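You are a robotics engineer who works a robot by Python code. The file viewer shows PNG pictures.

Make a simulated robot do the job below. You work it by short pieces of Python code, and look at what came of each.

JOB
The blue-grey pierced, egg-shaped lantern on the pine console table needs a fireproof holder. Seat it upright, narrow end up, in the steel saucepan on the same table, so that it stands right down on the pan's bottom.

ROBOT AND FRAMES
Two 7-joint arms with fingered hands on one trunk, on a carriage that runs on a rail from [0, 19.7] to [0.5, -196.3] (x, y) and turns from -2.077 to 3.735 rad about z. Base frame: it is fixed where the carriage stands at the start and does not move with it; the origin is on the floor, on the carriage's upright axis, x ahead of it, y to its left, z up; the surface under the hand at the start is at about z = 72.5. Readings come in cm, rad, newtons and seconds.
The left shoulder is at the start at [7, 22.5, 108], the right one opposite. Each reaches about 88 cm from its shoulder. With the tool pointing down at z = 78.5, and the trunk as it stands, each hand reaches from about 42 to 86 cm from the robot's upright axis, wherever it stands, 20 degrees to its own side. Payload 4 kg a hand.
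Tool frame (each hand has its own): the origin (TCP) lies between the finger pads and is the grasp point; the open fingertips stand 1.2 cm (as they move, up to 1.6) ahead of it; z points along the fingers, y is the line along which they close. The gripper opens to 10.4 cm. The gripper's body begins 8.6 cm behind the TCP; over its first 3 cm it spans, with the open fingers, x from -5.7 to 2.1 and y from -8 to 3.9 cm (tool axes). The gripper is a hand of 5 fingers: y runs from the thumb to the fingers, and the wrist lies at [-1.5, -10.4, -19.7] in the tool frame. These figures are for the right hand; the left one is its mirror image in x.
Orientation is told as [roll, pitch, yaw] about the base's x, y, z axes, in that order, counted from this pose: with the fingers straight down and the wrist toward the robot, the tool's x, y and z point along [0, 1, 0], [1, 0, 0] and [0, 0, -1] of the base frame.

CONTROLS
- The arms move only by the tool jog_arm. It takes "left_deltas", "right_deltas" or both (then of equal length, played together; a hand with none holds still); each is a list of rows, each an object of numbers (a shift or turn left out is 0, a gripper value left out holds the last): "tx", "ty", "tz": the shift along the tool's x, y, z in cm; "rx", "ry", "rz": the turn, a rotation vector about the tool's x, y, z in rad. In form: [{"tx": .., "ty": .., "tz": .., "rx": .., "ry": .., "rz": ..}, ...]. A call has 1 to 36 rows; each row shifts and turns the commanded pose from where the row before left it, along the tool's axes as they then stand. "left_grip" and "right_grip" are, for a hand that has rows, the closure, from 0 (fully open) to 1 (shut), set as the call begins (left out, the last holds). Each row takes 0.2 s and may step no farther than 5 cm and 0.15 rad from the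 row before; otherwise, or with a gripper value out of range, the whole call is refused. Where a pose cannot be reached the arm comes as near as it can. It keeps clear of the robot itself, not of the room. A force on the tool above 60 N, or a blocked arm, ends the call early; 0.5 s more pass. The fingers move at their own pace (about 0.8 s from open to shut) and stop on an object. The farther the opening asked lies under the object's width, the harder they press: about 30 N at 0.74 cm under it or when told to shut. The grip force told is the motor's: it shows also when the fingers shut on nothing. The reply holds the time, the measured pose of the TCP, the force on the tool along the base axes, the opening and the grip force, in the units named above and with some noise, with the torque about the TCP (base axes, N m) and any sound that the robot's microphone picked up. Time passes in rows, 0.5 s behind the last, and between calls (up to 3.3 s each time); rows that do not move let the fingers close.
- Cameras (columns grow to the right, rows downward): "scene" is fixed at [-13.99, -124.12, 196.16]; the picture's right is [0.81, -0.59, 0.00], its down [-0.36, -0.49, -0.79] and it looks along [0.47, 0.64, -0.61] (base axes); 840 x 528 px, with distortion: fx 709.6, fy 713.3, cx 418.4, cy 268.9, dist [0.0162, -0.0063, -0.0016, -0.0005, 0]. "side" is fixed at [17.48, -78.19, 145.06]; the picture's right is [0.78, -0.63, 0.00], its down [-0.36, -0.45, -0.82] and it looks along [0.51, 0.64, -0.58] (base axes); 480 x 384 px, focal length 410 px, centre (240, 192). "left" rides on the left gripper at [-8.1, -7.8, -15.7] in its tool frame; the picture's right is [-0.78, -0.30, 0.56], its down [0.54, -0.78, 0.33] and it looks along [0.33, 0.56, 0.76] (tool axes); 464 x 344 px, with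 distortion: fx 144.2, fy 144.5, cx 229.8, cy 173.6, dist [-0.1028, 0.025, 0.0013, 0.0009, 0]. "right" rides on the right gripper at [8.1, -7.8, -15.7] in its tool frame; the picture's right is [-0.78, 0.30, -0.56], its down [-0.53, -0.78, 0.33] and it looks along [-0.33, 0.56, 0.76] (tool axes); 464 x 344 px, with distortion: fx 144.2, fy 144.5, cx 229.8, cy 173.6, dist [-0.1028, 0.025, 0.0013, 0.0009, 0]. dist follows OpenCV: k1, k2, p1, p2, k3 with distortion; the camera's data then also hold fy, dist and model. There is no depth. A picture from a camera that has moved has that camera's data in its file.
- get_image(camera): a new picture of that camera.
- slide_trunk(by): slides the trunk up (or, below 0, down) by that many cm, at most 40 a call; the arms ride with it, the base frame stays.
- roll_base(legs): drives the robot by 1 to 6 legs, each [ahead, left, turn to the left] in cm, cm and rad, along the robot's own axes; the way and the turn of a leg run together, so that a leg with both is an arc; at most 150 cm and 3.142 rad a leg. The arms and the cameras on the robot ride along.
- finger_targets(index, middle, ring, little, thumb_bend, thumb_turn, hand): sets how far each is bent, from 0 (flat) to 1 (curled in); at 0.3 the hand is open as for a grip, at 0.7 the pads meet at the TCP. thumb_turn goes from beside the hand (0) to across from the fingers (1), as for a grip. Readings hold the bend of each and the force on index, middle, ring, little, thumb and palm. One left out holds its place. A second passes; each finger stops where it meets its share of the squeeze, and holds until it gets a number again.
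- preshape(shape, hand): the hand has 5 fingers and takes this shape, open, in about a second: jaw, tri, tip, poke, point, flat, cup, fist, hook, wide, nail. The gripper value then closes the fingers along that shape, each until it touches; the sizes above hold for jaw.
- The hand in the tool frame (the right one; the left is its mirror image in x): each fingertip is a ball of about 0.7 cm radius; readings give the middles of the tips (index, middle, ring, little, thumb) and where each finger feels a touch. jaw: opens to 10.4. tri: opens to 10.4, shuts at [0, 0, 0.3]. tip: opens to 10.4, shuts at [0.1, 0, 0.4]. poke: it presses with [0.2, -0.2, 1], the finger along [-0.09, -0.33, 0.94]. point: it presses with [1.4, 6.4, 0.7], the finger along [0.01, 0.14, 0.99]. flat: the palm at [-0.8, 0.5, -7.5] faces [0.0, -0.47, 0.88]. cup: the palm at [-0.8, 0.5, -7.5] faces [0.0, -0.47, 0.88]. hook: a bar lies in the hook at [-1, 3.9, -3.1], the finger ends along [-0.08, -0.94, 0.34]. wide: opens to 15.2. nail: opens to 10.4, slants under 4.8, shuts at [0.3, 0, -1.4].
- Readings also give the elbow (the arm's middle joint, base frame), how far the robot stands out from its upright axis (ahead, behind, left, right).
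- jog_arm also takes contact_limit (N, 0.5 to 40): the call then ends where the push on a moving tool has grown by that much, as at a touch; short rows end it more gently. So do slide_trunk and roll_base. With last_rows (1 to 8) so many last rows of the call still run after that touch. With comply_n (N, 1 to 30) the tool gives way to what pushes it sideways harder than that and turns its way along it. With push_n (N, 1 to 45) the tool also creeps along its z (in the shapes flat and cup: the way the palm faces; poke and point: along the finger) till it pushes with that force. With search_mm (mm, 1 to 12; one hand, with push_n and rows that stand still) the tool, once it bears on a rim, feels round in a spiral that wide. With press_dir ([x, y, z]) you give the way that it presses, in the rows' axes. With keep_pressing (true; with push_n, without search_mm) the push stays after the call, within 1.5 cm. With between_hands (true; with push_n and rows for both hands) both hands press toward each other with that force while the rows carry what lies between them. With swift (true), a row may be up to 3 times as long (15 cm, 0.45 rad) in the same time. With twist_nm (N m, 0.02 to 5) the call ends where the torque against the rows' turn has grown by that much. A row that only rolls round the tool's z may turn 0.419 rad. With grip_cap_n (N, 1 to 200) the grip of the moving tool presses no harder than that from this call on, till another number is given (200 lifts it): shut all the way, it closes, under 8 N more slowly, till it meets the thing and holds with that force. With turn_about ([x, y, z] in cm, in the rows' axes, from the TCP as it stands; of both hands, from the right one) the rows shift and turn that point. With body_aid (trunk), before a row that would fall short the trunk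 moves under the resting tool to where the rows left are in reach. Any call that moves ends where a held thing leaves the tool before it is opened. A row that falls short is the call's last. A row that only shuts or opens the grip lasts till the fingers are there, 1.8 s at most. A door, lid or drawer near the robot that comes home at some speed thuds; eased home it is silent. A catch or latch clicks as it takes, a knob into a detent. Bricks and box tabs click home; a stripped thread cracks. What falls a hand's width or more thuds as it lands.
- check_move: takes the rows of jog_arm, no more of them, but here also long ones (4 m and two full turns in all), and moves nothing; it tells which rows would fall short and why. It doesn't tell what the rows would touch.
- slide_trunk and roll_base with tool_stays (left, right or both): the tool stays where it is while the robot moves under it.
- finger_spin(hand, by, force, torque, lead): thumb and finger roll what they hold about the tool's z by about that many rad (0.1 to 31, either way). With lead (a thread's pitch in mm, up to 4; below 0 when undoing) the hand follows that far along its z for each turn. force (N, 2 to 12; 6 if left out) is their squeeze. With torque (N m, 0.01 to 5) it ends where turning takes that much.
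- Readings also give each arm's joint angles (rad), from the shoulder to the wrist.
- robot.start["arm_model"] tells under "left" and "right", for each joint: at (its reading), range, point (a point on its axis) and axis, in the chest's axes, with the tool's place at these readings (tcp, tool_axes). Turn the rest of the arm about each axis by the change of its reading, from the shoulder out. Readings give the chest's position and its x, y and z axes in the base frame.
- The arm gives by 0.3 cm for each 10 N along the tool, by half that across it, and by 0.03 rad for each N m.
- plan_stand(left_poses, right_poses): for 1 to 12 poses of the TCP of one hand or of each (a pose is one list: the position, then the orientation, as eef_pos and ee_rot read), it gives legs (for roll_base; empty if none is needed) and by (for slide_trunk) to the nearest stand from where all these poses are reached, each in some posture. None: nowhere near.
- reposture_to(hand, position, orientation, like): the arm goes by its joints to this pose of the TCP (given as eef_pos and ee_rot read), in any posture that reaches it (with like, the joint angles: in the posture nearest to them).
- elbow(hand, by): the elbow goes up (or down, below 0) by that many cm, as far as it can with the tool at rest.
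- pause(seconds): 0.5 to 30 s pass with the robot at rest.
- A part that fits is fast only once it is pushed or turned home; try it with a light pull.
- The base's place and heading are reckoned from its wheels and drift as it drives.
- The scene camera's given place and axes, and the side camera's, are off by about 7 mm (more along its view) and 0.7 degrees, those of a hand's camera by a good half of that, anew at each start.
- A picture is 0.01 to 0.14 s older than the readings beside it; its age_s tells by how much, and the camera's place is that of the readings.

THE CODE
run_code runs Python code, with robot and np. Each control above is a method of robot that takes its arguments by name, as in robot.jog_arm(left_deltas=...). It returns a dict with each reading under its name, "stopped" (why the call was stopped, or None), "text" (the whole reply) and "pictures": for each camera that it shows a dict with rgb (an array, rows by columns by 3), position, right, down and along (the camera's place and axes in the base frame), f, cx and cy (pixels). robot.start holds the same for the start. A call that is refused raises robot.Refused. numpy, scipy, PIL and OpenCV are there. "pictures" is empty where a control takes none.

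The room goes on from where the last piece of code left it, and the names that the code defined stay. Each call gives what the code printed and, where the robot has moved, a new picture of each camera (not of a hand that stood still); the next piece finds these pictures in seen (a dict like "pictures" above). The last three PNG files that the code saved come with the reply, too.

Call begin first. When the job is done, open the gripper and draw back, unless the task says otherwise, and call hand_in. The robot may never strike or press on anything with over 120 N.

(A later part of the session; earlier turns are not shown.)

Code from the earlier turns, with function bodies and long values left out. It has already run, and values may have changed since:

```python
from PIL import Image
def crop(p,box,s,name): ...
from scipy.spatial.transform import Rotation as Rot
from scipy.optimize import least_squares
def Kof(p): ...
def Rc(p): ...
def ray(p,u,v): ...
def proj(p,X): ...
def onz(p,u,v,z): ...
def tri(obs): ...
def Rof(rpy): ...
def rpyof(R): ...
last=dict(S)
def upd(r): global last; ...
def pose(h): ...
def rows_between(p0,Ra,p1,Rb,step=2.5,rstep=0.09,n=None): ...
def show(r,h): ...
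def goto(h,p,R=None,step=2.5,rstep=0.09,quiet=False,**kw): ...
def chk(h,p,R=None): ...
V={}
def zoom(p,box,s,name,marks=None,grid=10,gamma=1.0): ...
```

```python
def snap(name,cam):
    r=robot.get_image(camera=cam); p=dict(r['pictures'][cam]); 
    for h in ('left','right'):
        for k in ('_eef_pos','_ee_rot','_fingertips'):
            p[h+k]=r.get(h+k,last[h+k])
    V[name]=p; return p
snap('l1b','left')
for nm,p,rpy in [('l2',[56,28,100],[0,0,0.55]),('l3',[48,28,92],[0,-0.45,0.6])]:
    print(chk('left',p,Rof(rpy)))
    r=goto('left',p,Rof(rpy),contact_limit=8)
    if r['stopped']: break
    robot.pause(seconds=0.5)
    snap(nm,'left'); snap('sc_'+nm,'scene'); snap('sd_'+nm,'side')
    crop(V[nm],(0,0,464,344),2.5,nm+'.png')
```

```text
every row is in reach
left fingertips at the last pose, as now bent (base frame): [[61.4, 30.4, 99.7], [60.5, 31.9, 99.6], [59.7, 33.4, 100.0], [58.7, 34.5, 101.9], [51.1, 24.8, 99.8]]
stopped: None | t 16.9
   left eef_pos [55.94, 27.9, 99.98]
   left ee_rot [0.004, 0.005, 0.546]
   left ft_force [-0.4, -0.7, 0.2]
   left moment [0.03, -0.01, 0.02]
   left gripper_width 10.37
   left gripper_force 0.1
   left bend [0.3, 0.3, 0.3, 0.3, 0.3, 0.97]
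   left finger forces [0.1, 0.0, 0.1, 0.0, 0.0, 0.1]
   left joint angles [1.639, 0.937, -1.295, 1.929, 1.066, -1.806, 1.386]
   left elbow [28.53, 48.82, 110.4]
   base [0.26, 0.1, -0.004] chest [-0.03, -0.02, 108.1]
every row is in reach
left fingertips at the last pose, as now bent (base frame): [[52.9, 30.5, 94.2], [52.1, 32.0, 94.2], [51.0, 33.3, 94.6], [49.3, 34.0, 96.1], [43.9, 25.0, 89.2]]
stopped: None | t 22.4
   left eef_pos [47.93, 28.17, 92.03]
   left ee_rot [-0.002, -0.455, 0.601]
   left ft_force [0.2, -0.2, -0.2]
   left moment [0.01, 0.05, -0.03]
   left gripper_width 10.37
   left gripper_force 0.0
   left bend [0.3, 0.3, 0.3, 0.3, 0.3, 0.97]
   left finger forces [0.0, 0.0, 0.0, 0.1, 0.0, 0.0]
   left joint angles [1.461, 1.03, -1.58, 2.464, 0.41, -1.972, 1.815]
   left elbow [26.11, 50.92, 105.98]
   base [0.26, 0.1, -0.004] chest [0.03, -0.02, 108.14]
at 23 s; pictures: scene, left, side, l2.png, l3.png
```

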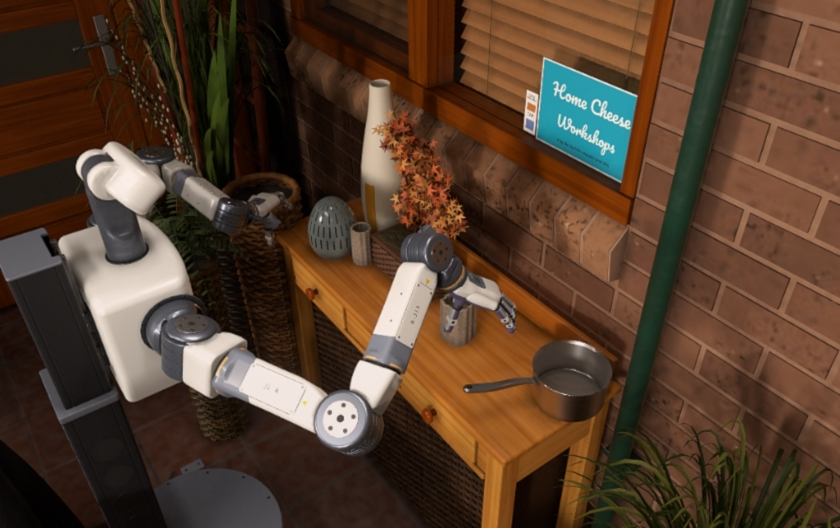

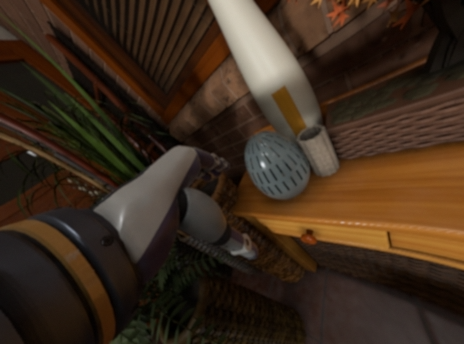

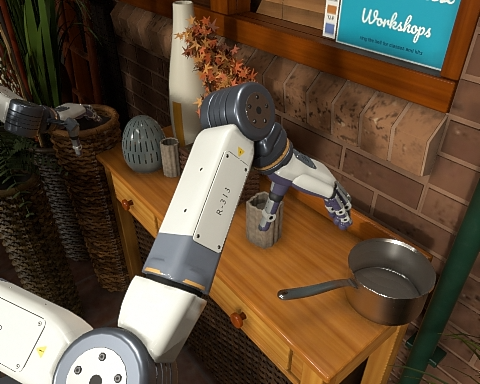

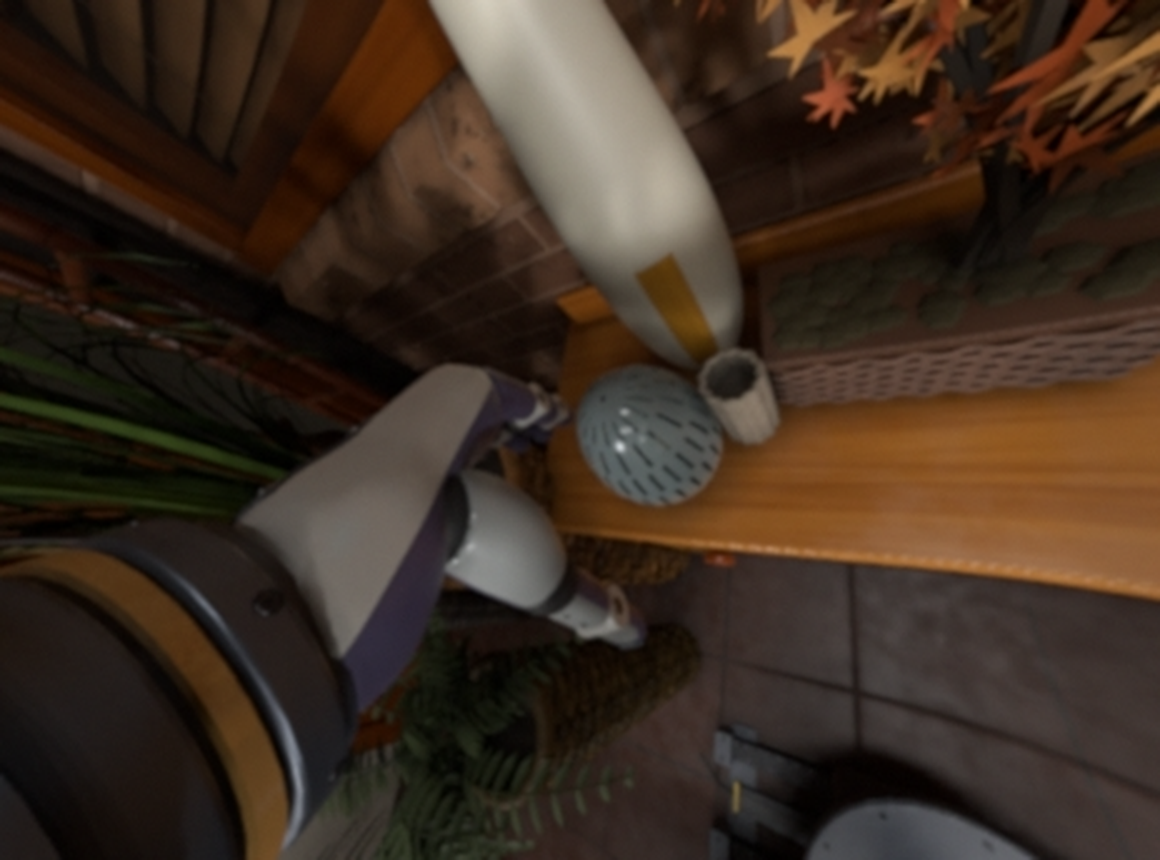

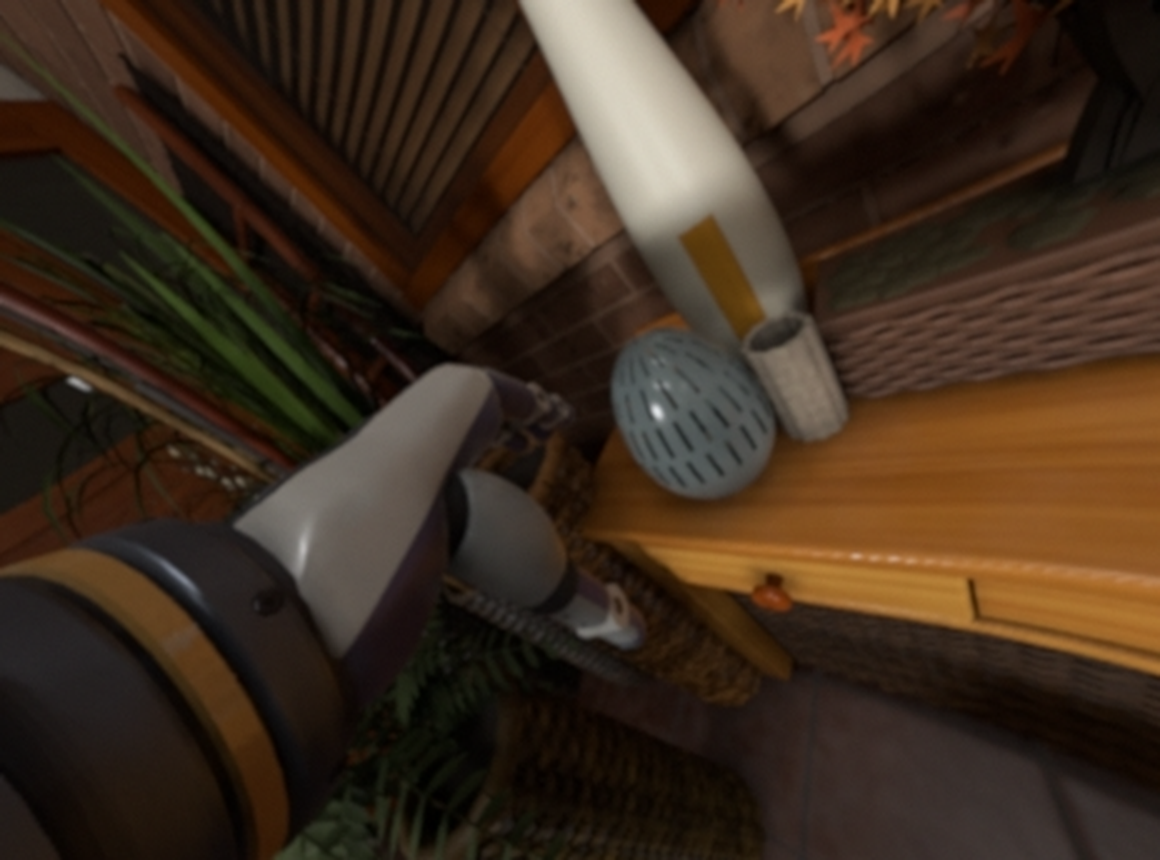

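```python
zoom(V['l2'],(210,90,330,235),7,'a.png',gamma=0.8)
zoom(V['l3'],(225,75,355,250),6,'b.png',gamma=0.8)
zoom(V['sd2'],(85,90,205,220),8,'c.png',gamma=0.8)
```

```text
at 23 s; pictures: a.png, b.png, c.png
```

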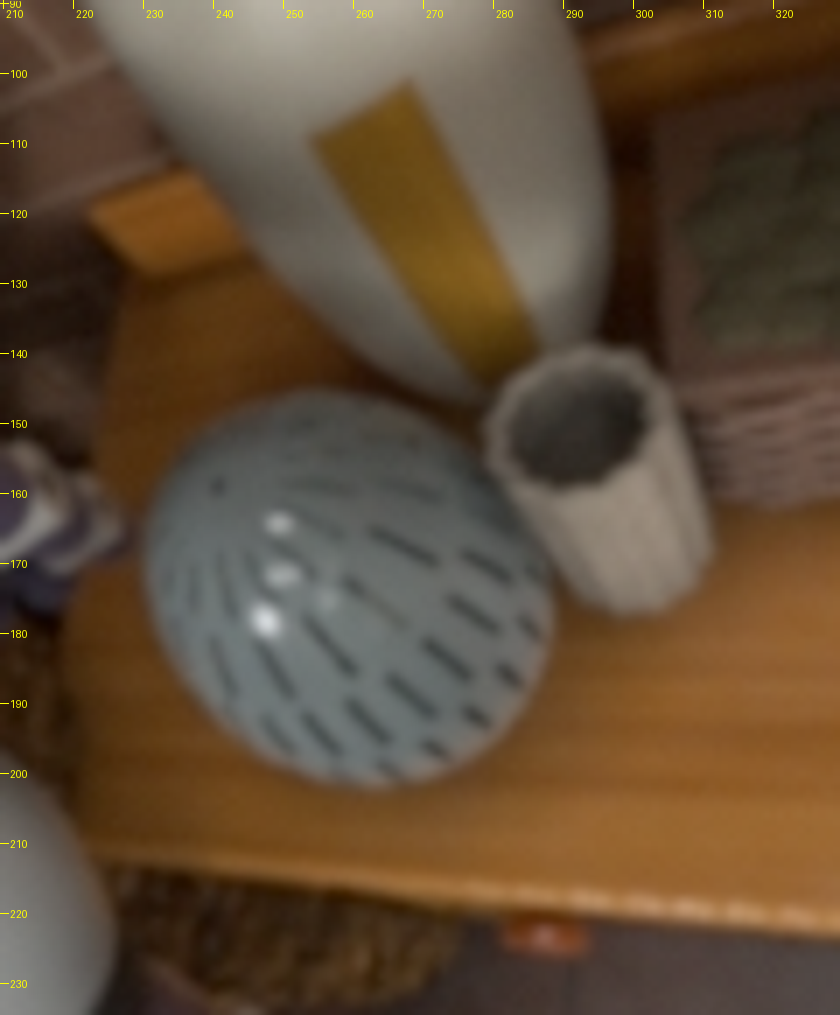

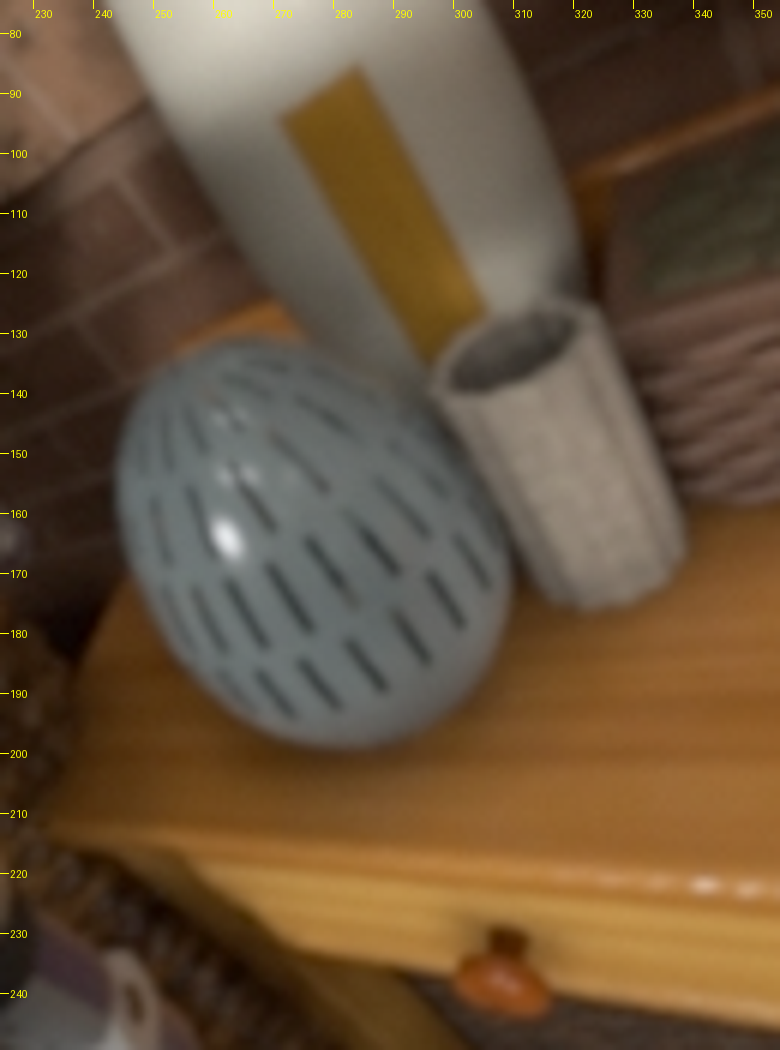

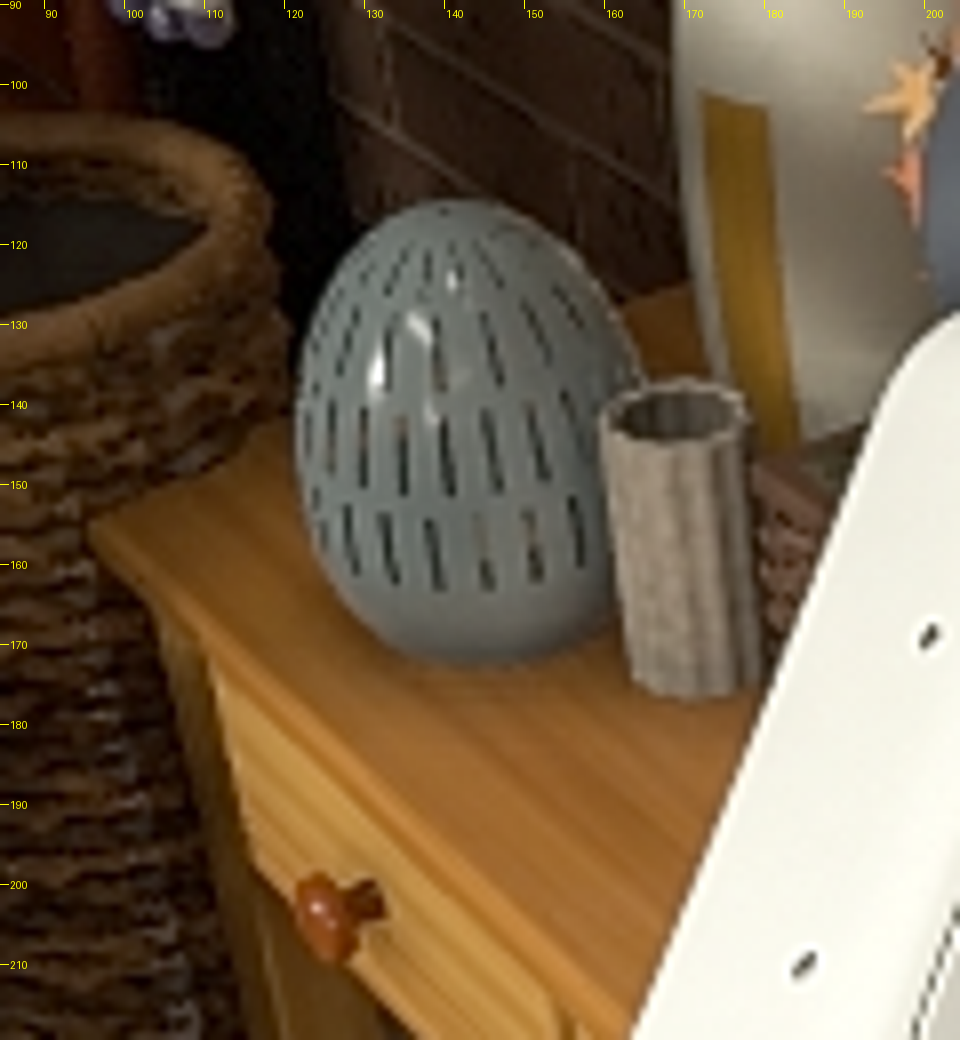

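```python
zoom(V['sc2'],(265,170,405,310),7,'a.png',gamma=0.8)
zoom(V['l1b'],(200,95,300,225),8,'b.png',gamma=0.8)
zoom(V['r1'],(140,100,240,230),8,'c.png',gamma=0.8)
```

```text
at 23 s; pictures: a.png, b.png, c.png
```

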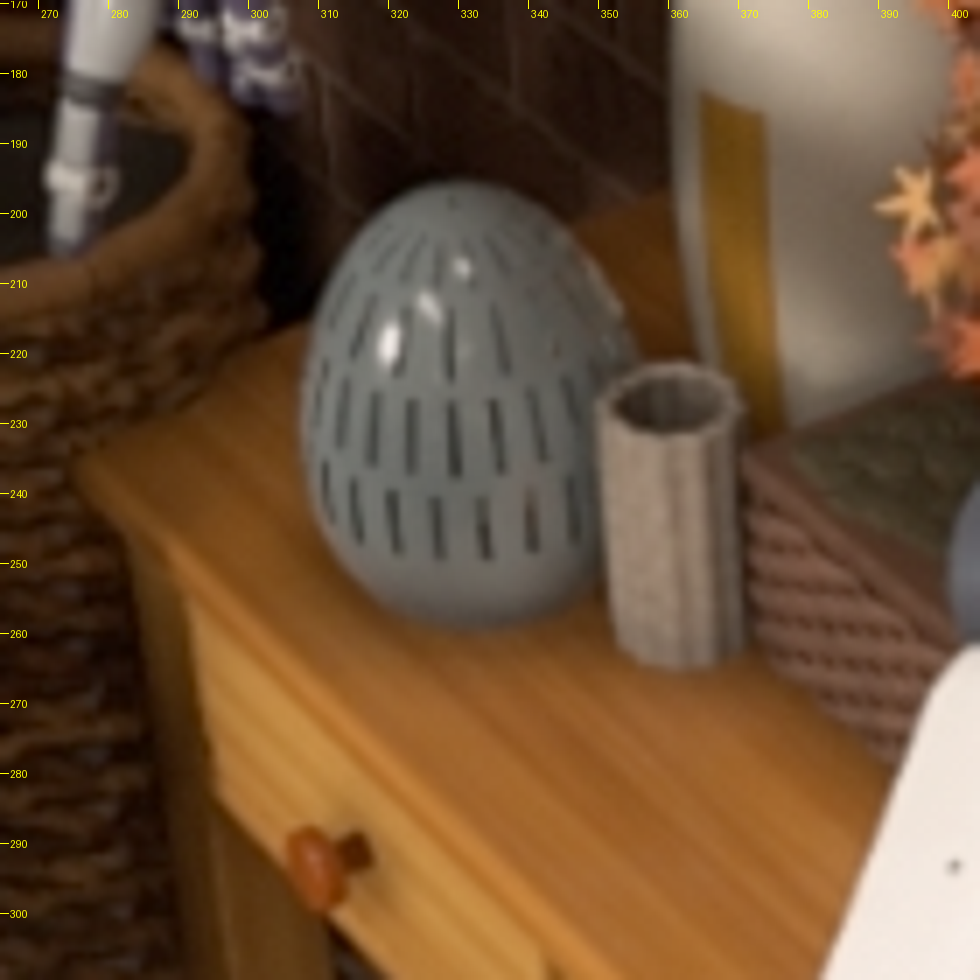

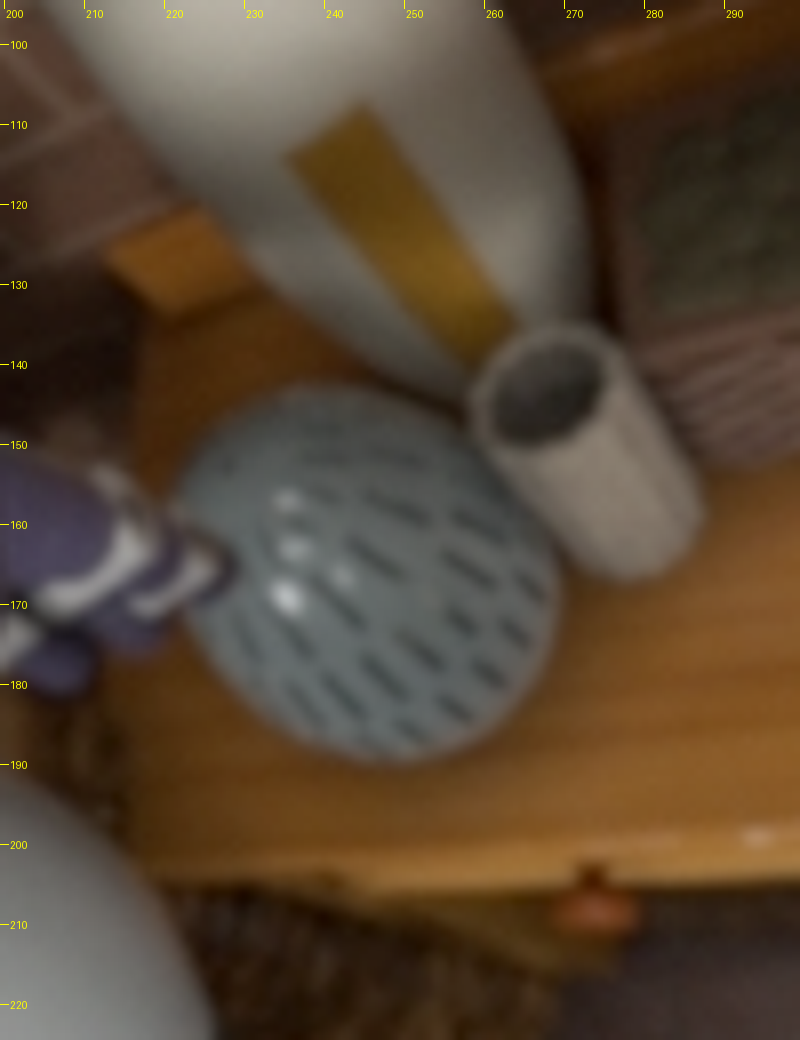

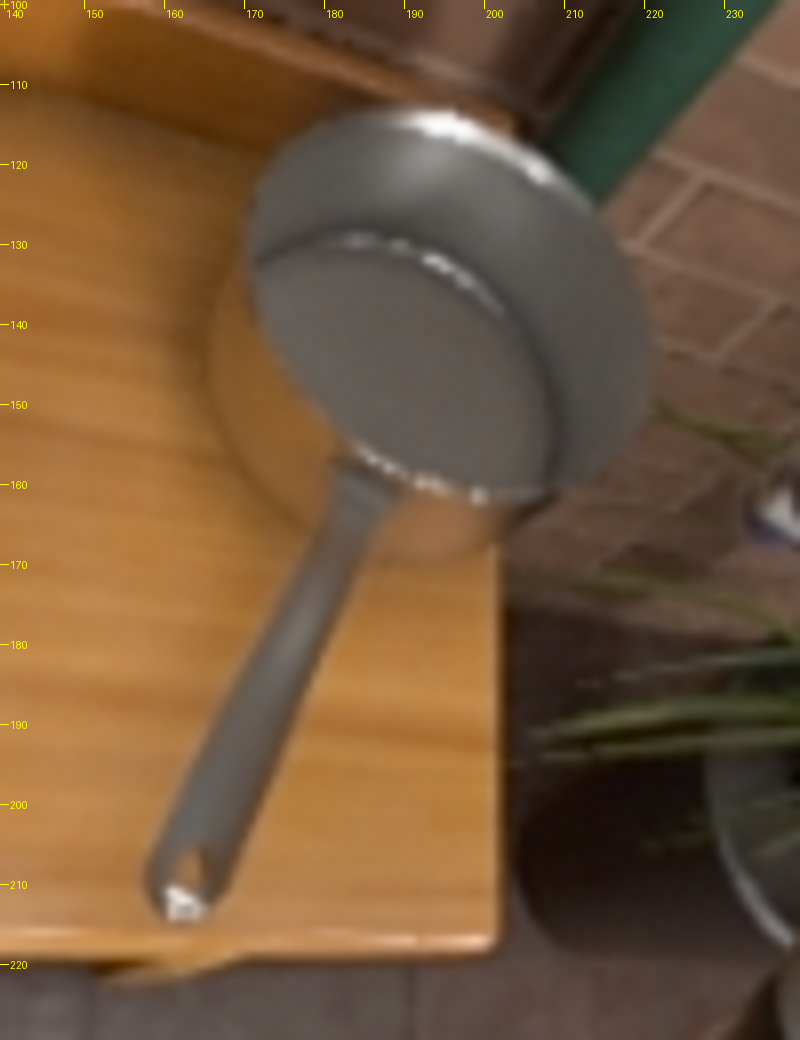

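```python
def cv_(box,s,pts): return [(box[0]-.5+x/s,box[1]-.5+y/s) for x,y in pts]
LM={
'top':dict(l1b=(228.1,152.4),l2=(240.6,158.9),sc2=(329.4,198.4),sd2=(140.1,115.9)),
'labTL':dict(l1b=(234.9,114.1),l2=(253.6,109.4),l3=(270.7,94.7),sc2=(364.5,182.4),sd2=(172.3,101.1)),
'labTR':dict(l1b=(245,107.1),l2=(268.1,100.5),l3=(284.2,85),sc2=(373.8,185.6),sd2=(180.5,102.8)),
'tube':dict(l1b=(267.9,143.6),l2=(291.9,150.2),l3=(310,133.3),sc2=(360.2,226.9),sd2=(168.9,141.3)),
'knobL':dict(l1b=(273.8,208.5),l2=(287.4,222.6),l3=(308.3,238.7),sc2=(309.6,293.5),sd2=(125.3,204.1)),
'cLF':dict(sc2=(275,235.2),sd2=(95.5,155.4),l3=(231.5,212.5)),
'hole':dict(r1=(163.3,208),sc2=(468.3,386.3),sd2=(283.8,292.5)),
'cRF':dict(r1=(201.6,217.6),sc2=(503.8,462.5),sd2=(327.5,380)),
'knobR':dict(r1=(108.7,223.5),sc2=(427,415.5),sd2=(236,321)),
}
for k,o in LM.items():
    print(k,tri([(V[n],*uv) for n,uv in o.items()]), tri([(V[n],*uv) for n,uv in o.items() if n[0]=='l']) if sum(n[0]=='l' for n in o)>1 else '')
# fingertip overlay
def tips(p,h): return np.array(p[h+'_eef_pos'])+np.array(p[h+'_fingertips'])@Rof(p[h+'_ee_rot']).T
for n,box,s,fn in [('sc2',(430,270,540,350),9,'a.png'),('sd2',(250,160,370,250),8,'b.png')]:
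    m=proj(V[n],tips(V[n] if 'right_eef_pos' in V[n] else last,'right')); print(n,m)
    zoom(V[n],box,s,fn,marks=[('red',m)],gamma=0.8)
m=proj(V['sc_l2'],tips(V['sc_l2'],'left'));print(m)
zoom(V['sc_l2'],(260,150,340,230),10,'c.png',marks=[('red',m)],gamma=0.7)
```

```text
top (array([68.26, 34.89, 87.92]), [0.55, 0.48, 2.57, 1.77]) (array([66.49, 33.46, 90.69]), [0.03, 0.03])
labTL (array([77.63, 29.99, 92.73]), [0.57, 0.32, 0.87, 2.8, 1.2]) (array([76.53, 29.78, 93.85]), [0.11, 0.09, 0.02])
labTR (array([78.62, 26.55, 92.92]), [0.59, 0.29, 0.77, 2.73, 1.34]) (array([77.52, 26.43, 93.97]), [0.19, 0.1, 0.11])
tube (array([71.86, 24.15, 82.28]), [0.48, 0.29, 0.53, 2.38, 1.66]) (array([70.83, 23.98, 83.57]), [0.17, 0.04, 0.13])
knobL (array([55.4 , 29.45, 61.8 ]), [0.82, 0.57, 0.32, 2.64, 1.81]) (array([54.74, 29.38, 63.02]), [0.26, 0.11, 0.16])
cLF (array([54.18, 44.75, 75.23]), [2.54, 0.64, 1.98]) 
hole (array([ 58.89, -41.28,  79.93]), [0.75, 1.6, 1.47]) 
cRF (array([ 57.27, -56.1 ,  69.78]), [0.7, 1.46, 1.45]) 
knobR (array([ 56.53, -28.36,  59.83]), [1.4, 2.08, 1.31]) 
sc2 [[496.48 308.02]
 [499.25 313.99]
 [501.87 318.39]
 [503.45 315.52]
 [439.25 316.82]]
sd2 [[332.08 214.8 ]
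 [336.95 221.79]
 [342.04 226.93]
 [346.52 222.8 ]
 [262.93 227.35]]
[[306.13 168.52]
 [301.32 167.65]
 [295.6  165.08]
 [289.56 158.05]
 [281.76 188.65]]
at 23 s; pictures: a.png, b.png, c.png
```

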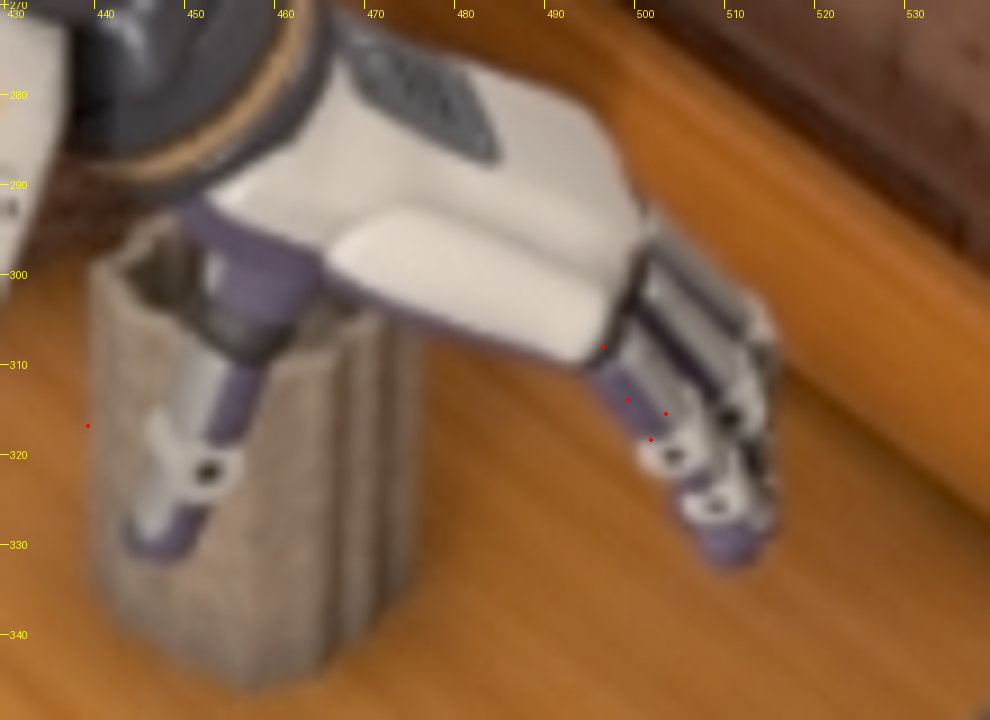

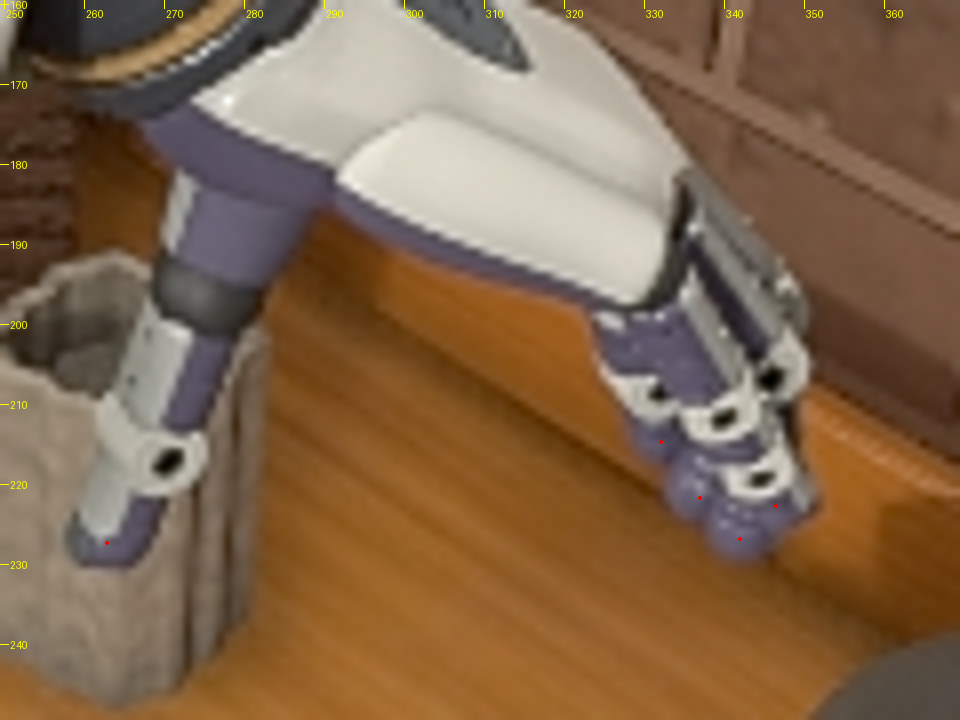

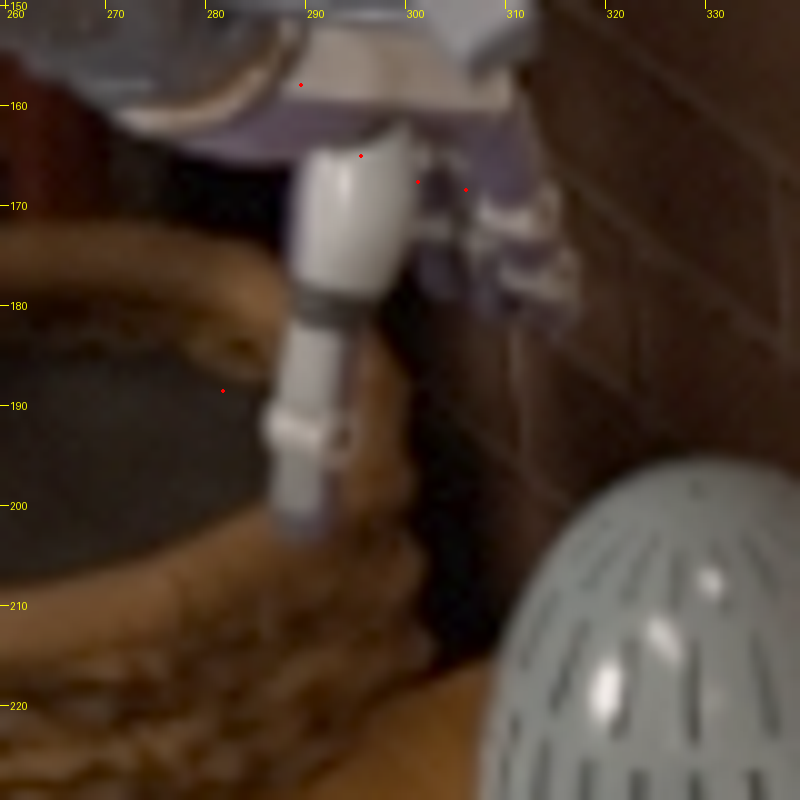

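```python
SIL={
'sc2':cv_((290,180),10,[(420,157),(350,168),(290,205),(240,270),(205,350),(183,450),(180,520),(192,610),(225,690),(280,755),(350,790),(430,800),(510,787),(580,752),(490,172),(550,215),(600,280),(635,345)]),
'sd2':cv_((85,90),8,[(455,198),(400,212),(350,258),(315,325),(297,400),(295,460),(305,530),(330,595),(375,645),(430,663),(490,667),(550,657),(600,632),(510,210),(560,243),(605,298),(635,355)]),
'l1b':cv_((200,95),8,[(335,383),(270,392),(215,425),(180,472),(400,393),(460,420),(555,560),(558,620),(535,690),(480,745),(400,767),(330,757),(260,722),(210,668)]),
'l2':cv_((210,90),7,[(325,389),(260,400),(200,435),(160,490),(144,560),(155,635),(195,705),(250,757),(310,782),(380,789),(450,770),(510,722),(545,660),(554,600),(390,396),(450,422)]),
'l3':cv_((225,75),6,[(245,336),(190,348),(145,385),(120,440),(117,500),(130,570),(165,650),(220,712),(280,742),(345,750),(410,735),(470,692),(503,635),(513,570),(310,345)]),
}
tR=tips(V['sc_l2'],'right'); tL=tips(V['sc_l2'],'left')
KN=[('sc2',tR[4],(447,329)),('sc2',tR[2],(510,330.3)),('sd2',tR[4],(263.3,227.2)),('sd2',tR[2],(342,226.8)),('sd2',tR[0],(332,214.8)),('sc2',tL[4],(290,201.5)),('sc2',tL[0],(314,180.5))]
CAMI={'sc':0,'sd':1,'l':2,'r':3}
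def camid(n): return 0 if n.startswith('sc') else 1 if n.startswith('sd') else 2 if n[0]=='l' else 3
def corr(p,c):
    q=dict(p); R=Rc(p); R2=Rot.from_rotvec(c[:3]).as_matrix()@R
    q['right'],q['down'],q['along']=R2; q['position']=np.array(p['position'])+R.T@c[3:6]; return q
def profile(e,n=80):
    x,y,R,zc,zt,b,pw=e[:7]
    t=np.linspace(0,np.pi/2,n)
    up=np.c_[R*np.cos(t)*(1-pw*np.sin(t)**2), zc+(zt-zc)*np.sin(t)]
    lo=np.c_[R*np.cos(t[::-1]), zc-b*np.sin(t[::-1])]
    return np.vstack([lo[:-1],up])
def silres(e,o,r):
    pr=profile(e); tg=np.gradient(pr,axis=0); nn=np.c_[tg[:,1],-tg[:,0]]; nn/=np.linalg.norm(nn,axis=1)[:,None]
    c=np.array([e[0],e[1],e[3]]); t0=(c-o)@r; ts=t0+np.linspace(-7,7,71); X=o+ts[:,None]*r
    Q=np.c_[np.hypot(X[:,0]-e[0],X[:,1]-e[1]),X[:,2]]
    sd_=(Q@nn.T-(pr*nn).sum(1)).max(1)
    return sd_.min()/t0
names=list(LM)
X0=np.array([tri([(V[n],*uv) for n,uv in LM[k].items()])[0] for k in names])
def res(x):
    C=x[:24].reshape(4,6); e=x[24:31]; X=x[31:].reshape(-1,3); out=[]
    W={n:corr(V[n],C[camid(n)]) for n in ['l1b','l2','l3','r1','sc2','sd2']}
    for k,Xi in zip(names,X):
        for n,uv in LM[k].items(): out+=list((proj(W[n],Xi)[0]-uv)/0.6)
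    for n,Xi,uv in KN: out+=list((proj(W[n],Xi)[0]-uv)/0.8)
    for n,pts in SIL.items():
        for uv in pts: out.append(silres(e,*ray(W[n],*uv))*W[n]['f']/0.6)
    for i in range(4):
        s=1 if i<2 else .6
        out+=list(C[i,:3]/(0.012*s))+list(C[i,3:]/(0.7*s))
    out+=list((X[0]-[e[0],e[1],e[4]])/0.1)
    out.append((X[names.index('cLF'),2]-X[names.index('cRF'),2])/0.3)
    out.append((X[names.index('knobL'),2]-X[names.index('knobR'),2])/0.2)
    out.append((X[names.index('cRF'),2]-72.0)/0.7)
    return np.array(out)
x0=np.r_[np.zeros(24),66.5,33.5,7,80,91,8,0.1,X0.ravel()]
sol=least_squares(res,x0,loss='soft_l1',x_scale='jac',max_nfev=30)
CAL=sol.x[:24].reshape(4,6);EGG=sol.x[24:31]
print(np.round(CAL,4).tolist());print('egg',EGG);print('rms',np.sqrt(np.mean(sol.fun**2)))
for k,Xi in zip(names,sol.x[31:].reshape(-1,3)):print(k,Xi)
pr=profile(EGG)
for z in np.arange(72.5,91.5,1): print(z,round(float(np.interp(z,pr[:,1],pr[:,0])),2),end=' | ')
def W(n): return corr(V[n],CAL[camid(n)])
```

```text
[[-0.0133, 0.0109, -0.0025, 0.0026, -0.5237, -0.1818], [0.0009, 0.0013, 0.0003, 0.0228, -0.0604, -0.2271], [-0.0028, -0.0016, 0.0022, -0.2348, -0.3265, 0.7203], [-0.0007, -0.0077, 0.0007, 0.1176, 0.0984, 0.7673]]
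egg [67.18 34.21  7.63 77.72 90.34  7.44  0.04]
rms 0.577606416854098
top [67.17 34.14 90.28]
labTL [76.72 30.07 94.01]
labTR [77.73 26.77 94.17]
tube [71.01 24.32 84.04]
knobL [55.27 29.63 63.73]
cLF [56.14 51.88 72.2 ]
hole [ 57.93 -41.27  82.62]
cRF [ 56.53 -55.52  72.28]
knobR [ 55.42 -29.14  63.67]
72.5 5.43 | 73.5 6.28 | 74.5 6.87 | 75.5 7.28 | 76.5 7.52 | 77.5 7.62 | 78.5 7.61 | 79.5 7.55 | 80.5 7.43 | 81.5 7.25 | 82.5 7.02 | 83.5 6.73 | 84.5 6.36 | 85.5 5.92 | 86.5 5.38 | 87.5 4.71 | 88.5 3.86 | 89.5 2.64 | 90.5 0.0 |
at 23 s; pictures: none, as the robot has not moved
```

```python
r=upd(robot.preshape(shape='wide',hand='right'))
print(r['right_gripper_width'],r['right_bend'],r['right_fingertips'])
snap('sd_w','side'); snap('r_w','right')
for g in (0.1,0.2,0.3,0):
    r=upd(robot.jog_arm(right_deltas=[{}]*3,right_grip=g))
    print(g,r['right_gripper_width'],r['right_bend'],r['right_fingertips'])
zoom(V['sd_w'],(230,130,380,250),7,'a.png',gamma=0.8)
zoom(V['sd2'],(335,228,445,335),9,'b.png',gamma=0.7)
zoom(V['sc2'],(520,330,625,430),9,'c.png',gamma=0.7)
```

```text
15.05 [0.15, 0.17, 0.14, 0.07, 0.0, 1.0] [[0.59, 8.22, -1.29], [-1.08, 8.12, -1.2], [-2.76, 8.13, -1.49], [-4.52, 7.32, -3.2], [0.07, -8.33, -1.38]]
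0.1 13.75 [0.22, 0.21, 0.19, 0.09, 0.0, 1.0] [[0.55, 7.34, -0.75], [-1.18, 7.4, -0.6], [-2.74, 7.54, -1.14], [-4.42, 7.13, -3.08], [0.02, -7.33, -0.67]]
0.2 12.2 [0.26, 0.25, 0.24, 0.21, 0.01, 0.99] [[0.61, 6.73, -0.24], [-1.08, 6.82, -0.14], [-2.7, 6.91, -0.53], [-4.32, 6.49, -2.6], [-0.04, -6.81, -0.28]]
0.3 10.52 [0.29, 0.29, 0.29, 0.29, 0.29, 0.97] [[0.6, 6.04, 0.22], [-1.09, 6.06, 0.38], [-2.71, 6.08, -0.14], [-4.25, 5.81, -2.03], [0.03, -6.08, 0.06]]
0 15.2 [0.14, 0.16, 0.13, 0.0, 0.0, 1.0] [[0.6, 8.28, -1.35], [-1.19, 8.28, -1.27], [-2.66, 8.34, -1.77], [-4.61, 7.8, -3.78], [-0.02, -8.26, -1.51]]
at 29 s; pictures: scene, right, side, a.png, b.png, c.png
```

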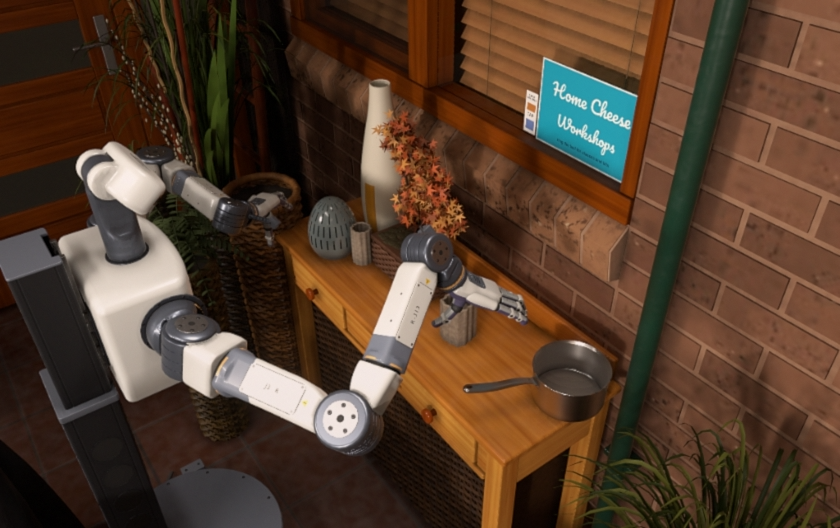

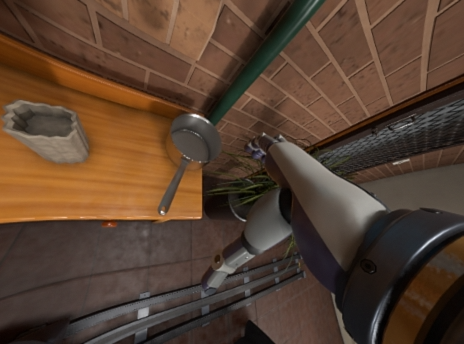

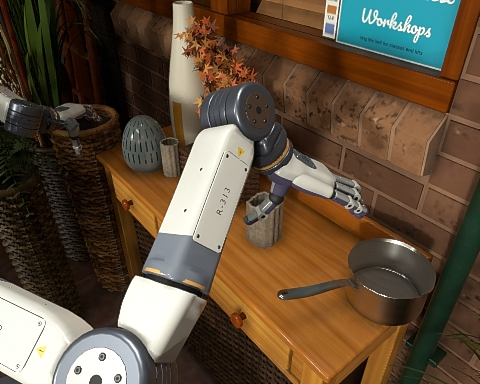

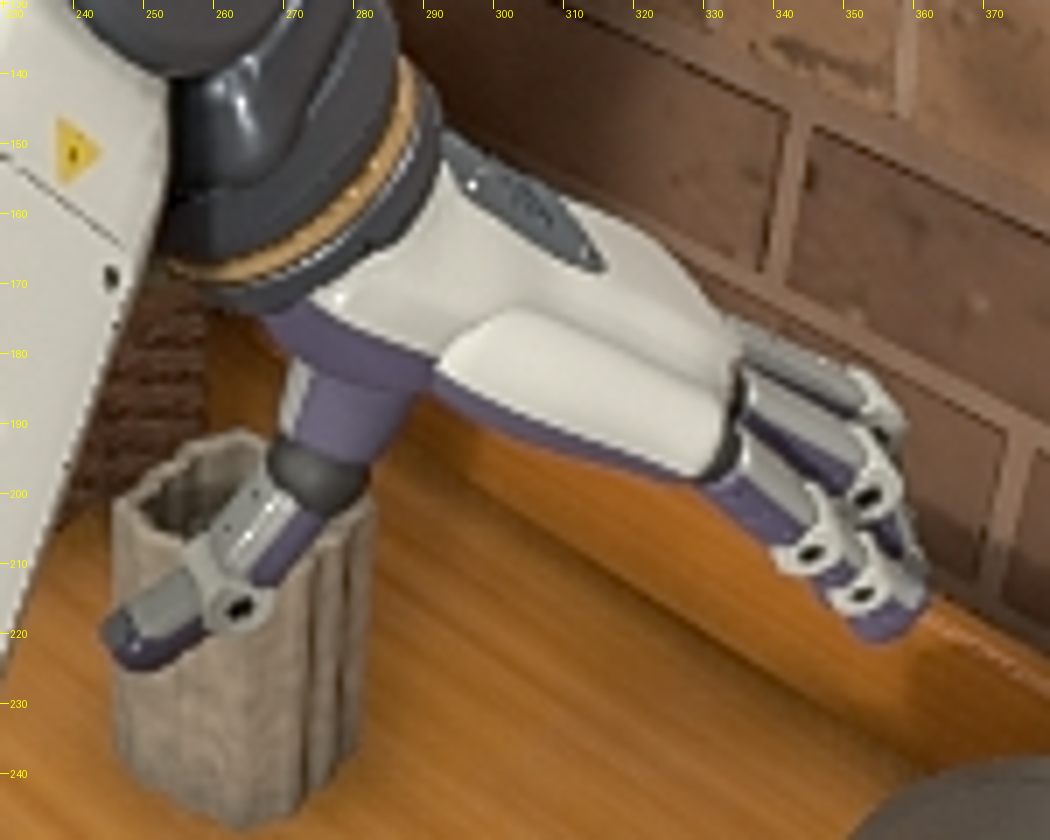

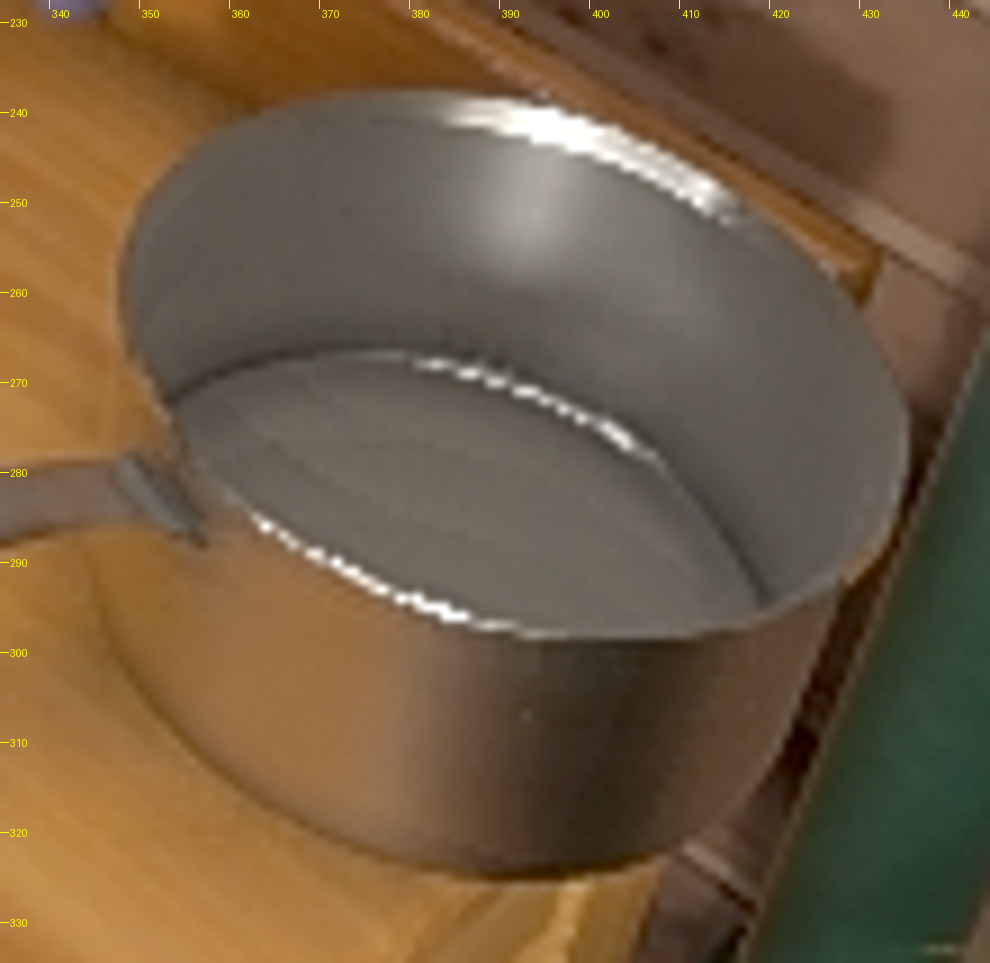

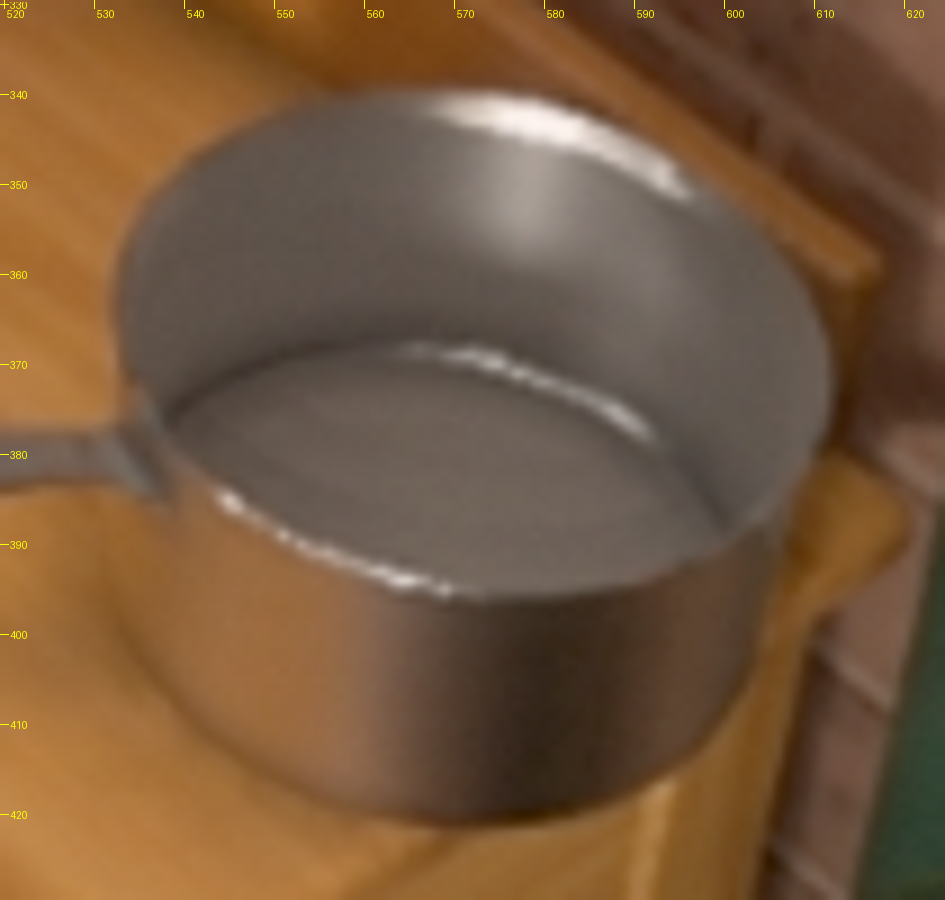

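```python
def ontool(p,h,u,v,x=0):
    o,r=ray(p,u,v); R=Rof(p[h+'_ee_rot']); t=np.array(p[h+'_eef_pos'])
    o=R.T@(o-t); r=R.T@r; return o+r*(x-o[0])/r[0]
pw=W('sd_w')
for nm,xy,x in [('mcp',(318,470),0),('ip',(220,590),0),('tip',(135,635),0),('ip pin',(240,607),-1),('little pip',(812,553),-5.3),('little dip',(862,594),-5.3),('ring pip',(868,495),-3.6),('mid pip',(882,430),-2),('little base',(715,470),-5.4),('palm heel',(430,395),-4)]:
    print(nm,ontool(pw,'right',*cv_((230,130),7,[xy])[0],x))
RIM={'sd2':cv_((335,228),9,[(118,280),(140,205),(200,142),(300,100),(410,88),(520,100),(650,148),(770,225),(860,325),(908,430),(895,520),(845,578),(750,625),(620,638),(480,628),(340,575),(240,505),(150,385)]),
'sc2':cv_((520,330),9,[(112,310),(135,225),(210,147),(330,98),(440,88),(560,103),(690,170),(790,270),(833,370),(810,470),(740,540),(620,588),(490,598),(350,572),(230,508),(135,390)]),
'r1':cv_((140,100),8,[(245,240),(270,172),(330,122),(400,106),(480,122),(560,168),(625,250),(656,345),(640,430),(580,482),(500,498),(420,485),(350,445),(290,378),(255,305)])}
BOT={'sd2':cv_((335,228),9,[(105,640),(170,735),(280,815),(400,865),(520,882),(640,866)]),
'sc2':cv_((520,330),9,[(130,650),(210,745),(330,808),(470,828),(600,810),(700,750)]),
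'r1':cv_((140,100),8,[(207,360),(220,430),(260,495),(310,535),(420,566),(480,548)])}
INN={'sd2':cv_((335,228),9,[(190,395),(270,358),(350,350),(450,366),(560,405),(650,455),(720,530),(765,595)]),
'sc2':cv_((520,330),9,[(185,410),(280,362),(420,348),(540,378),(640,428),(720,510)]),
'r1':cv_((140,100),8,[(270,260),(350,240),(440,262),(500,310),(548,385),(557,450)])}
def fitc(D,z=None,x0=(81,-50,9,81)):
    def f(x):
        zz=x[3] if z is None else z
        return [np.hypot(*(onz(W(n),u,v,zz)[:2]-x[:2]))-x[2] for n,pts in D.items() for u,v in pts]+[0 if z is None else x[3]-z]
    s=least_squares(f,x0); return s.x,np.std(s.fun)
print('rim',fitc(RIM));print('bot',fitc(BOT,72.5),fitc(BOT));print('inner',fitc(INN,73),fitc(INN))
for n in RIM: print(n,fitc({n:RIM[n]},81)[0],fitc({n:BOT[n]},72.6)[0])
```

```text
mcp [-0.   -4.33 -5.37]
ip [ 0.   -6.39 -2.51]
tip [ 0.   -8.27 -1.6 ]
ip pin [-1.   -6.23 -2.79]
little pip [-5.3   4.46 -5.61]
little dip [-5.3   5.78 -4.33]
ring pip [-3.6   6.52 -5.51]
mid pip [-2.    7.55 -5.92]
little base [-5.4   1.97 -8.15]
palm heel [-4.   -3.53 -9.83]
rim (array([ 80.89, -49.97,   8.93,  82.28]), np.float64(0.18024740844413856))
bot (array([ 81.05, -49.82,   8.02,  72.5 ]), np.float64(0.121257449736023)) (array([ 80.92, -49.9 ,   8.16,  72.91]), np.float64(0.09467454363656208))
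inner (array([ 81.09, -50.  ,   8.57,  73.  ]), np.float64(0.14515106931182042)) (array([ 80.93, -50.05,   8.26,  73.53]), np.float64(0.1147330340327372))
sd2 [ 82.14 -49.26   9.06  81.  ] [ 81.5  -49.52   8.46  72.6 ]
sc2 [ 81.82 -49.26   9.04  81.  ] [ 81.15 -49.67   8.29  72.6 ]
r1 [ 82.07 -50.55   9.32  81.  ] [ 81.25 -50.07   8.28  72.6 ]
at 29 s; pictures: none, as the robot has not moved
```

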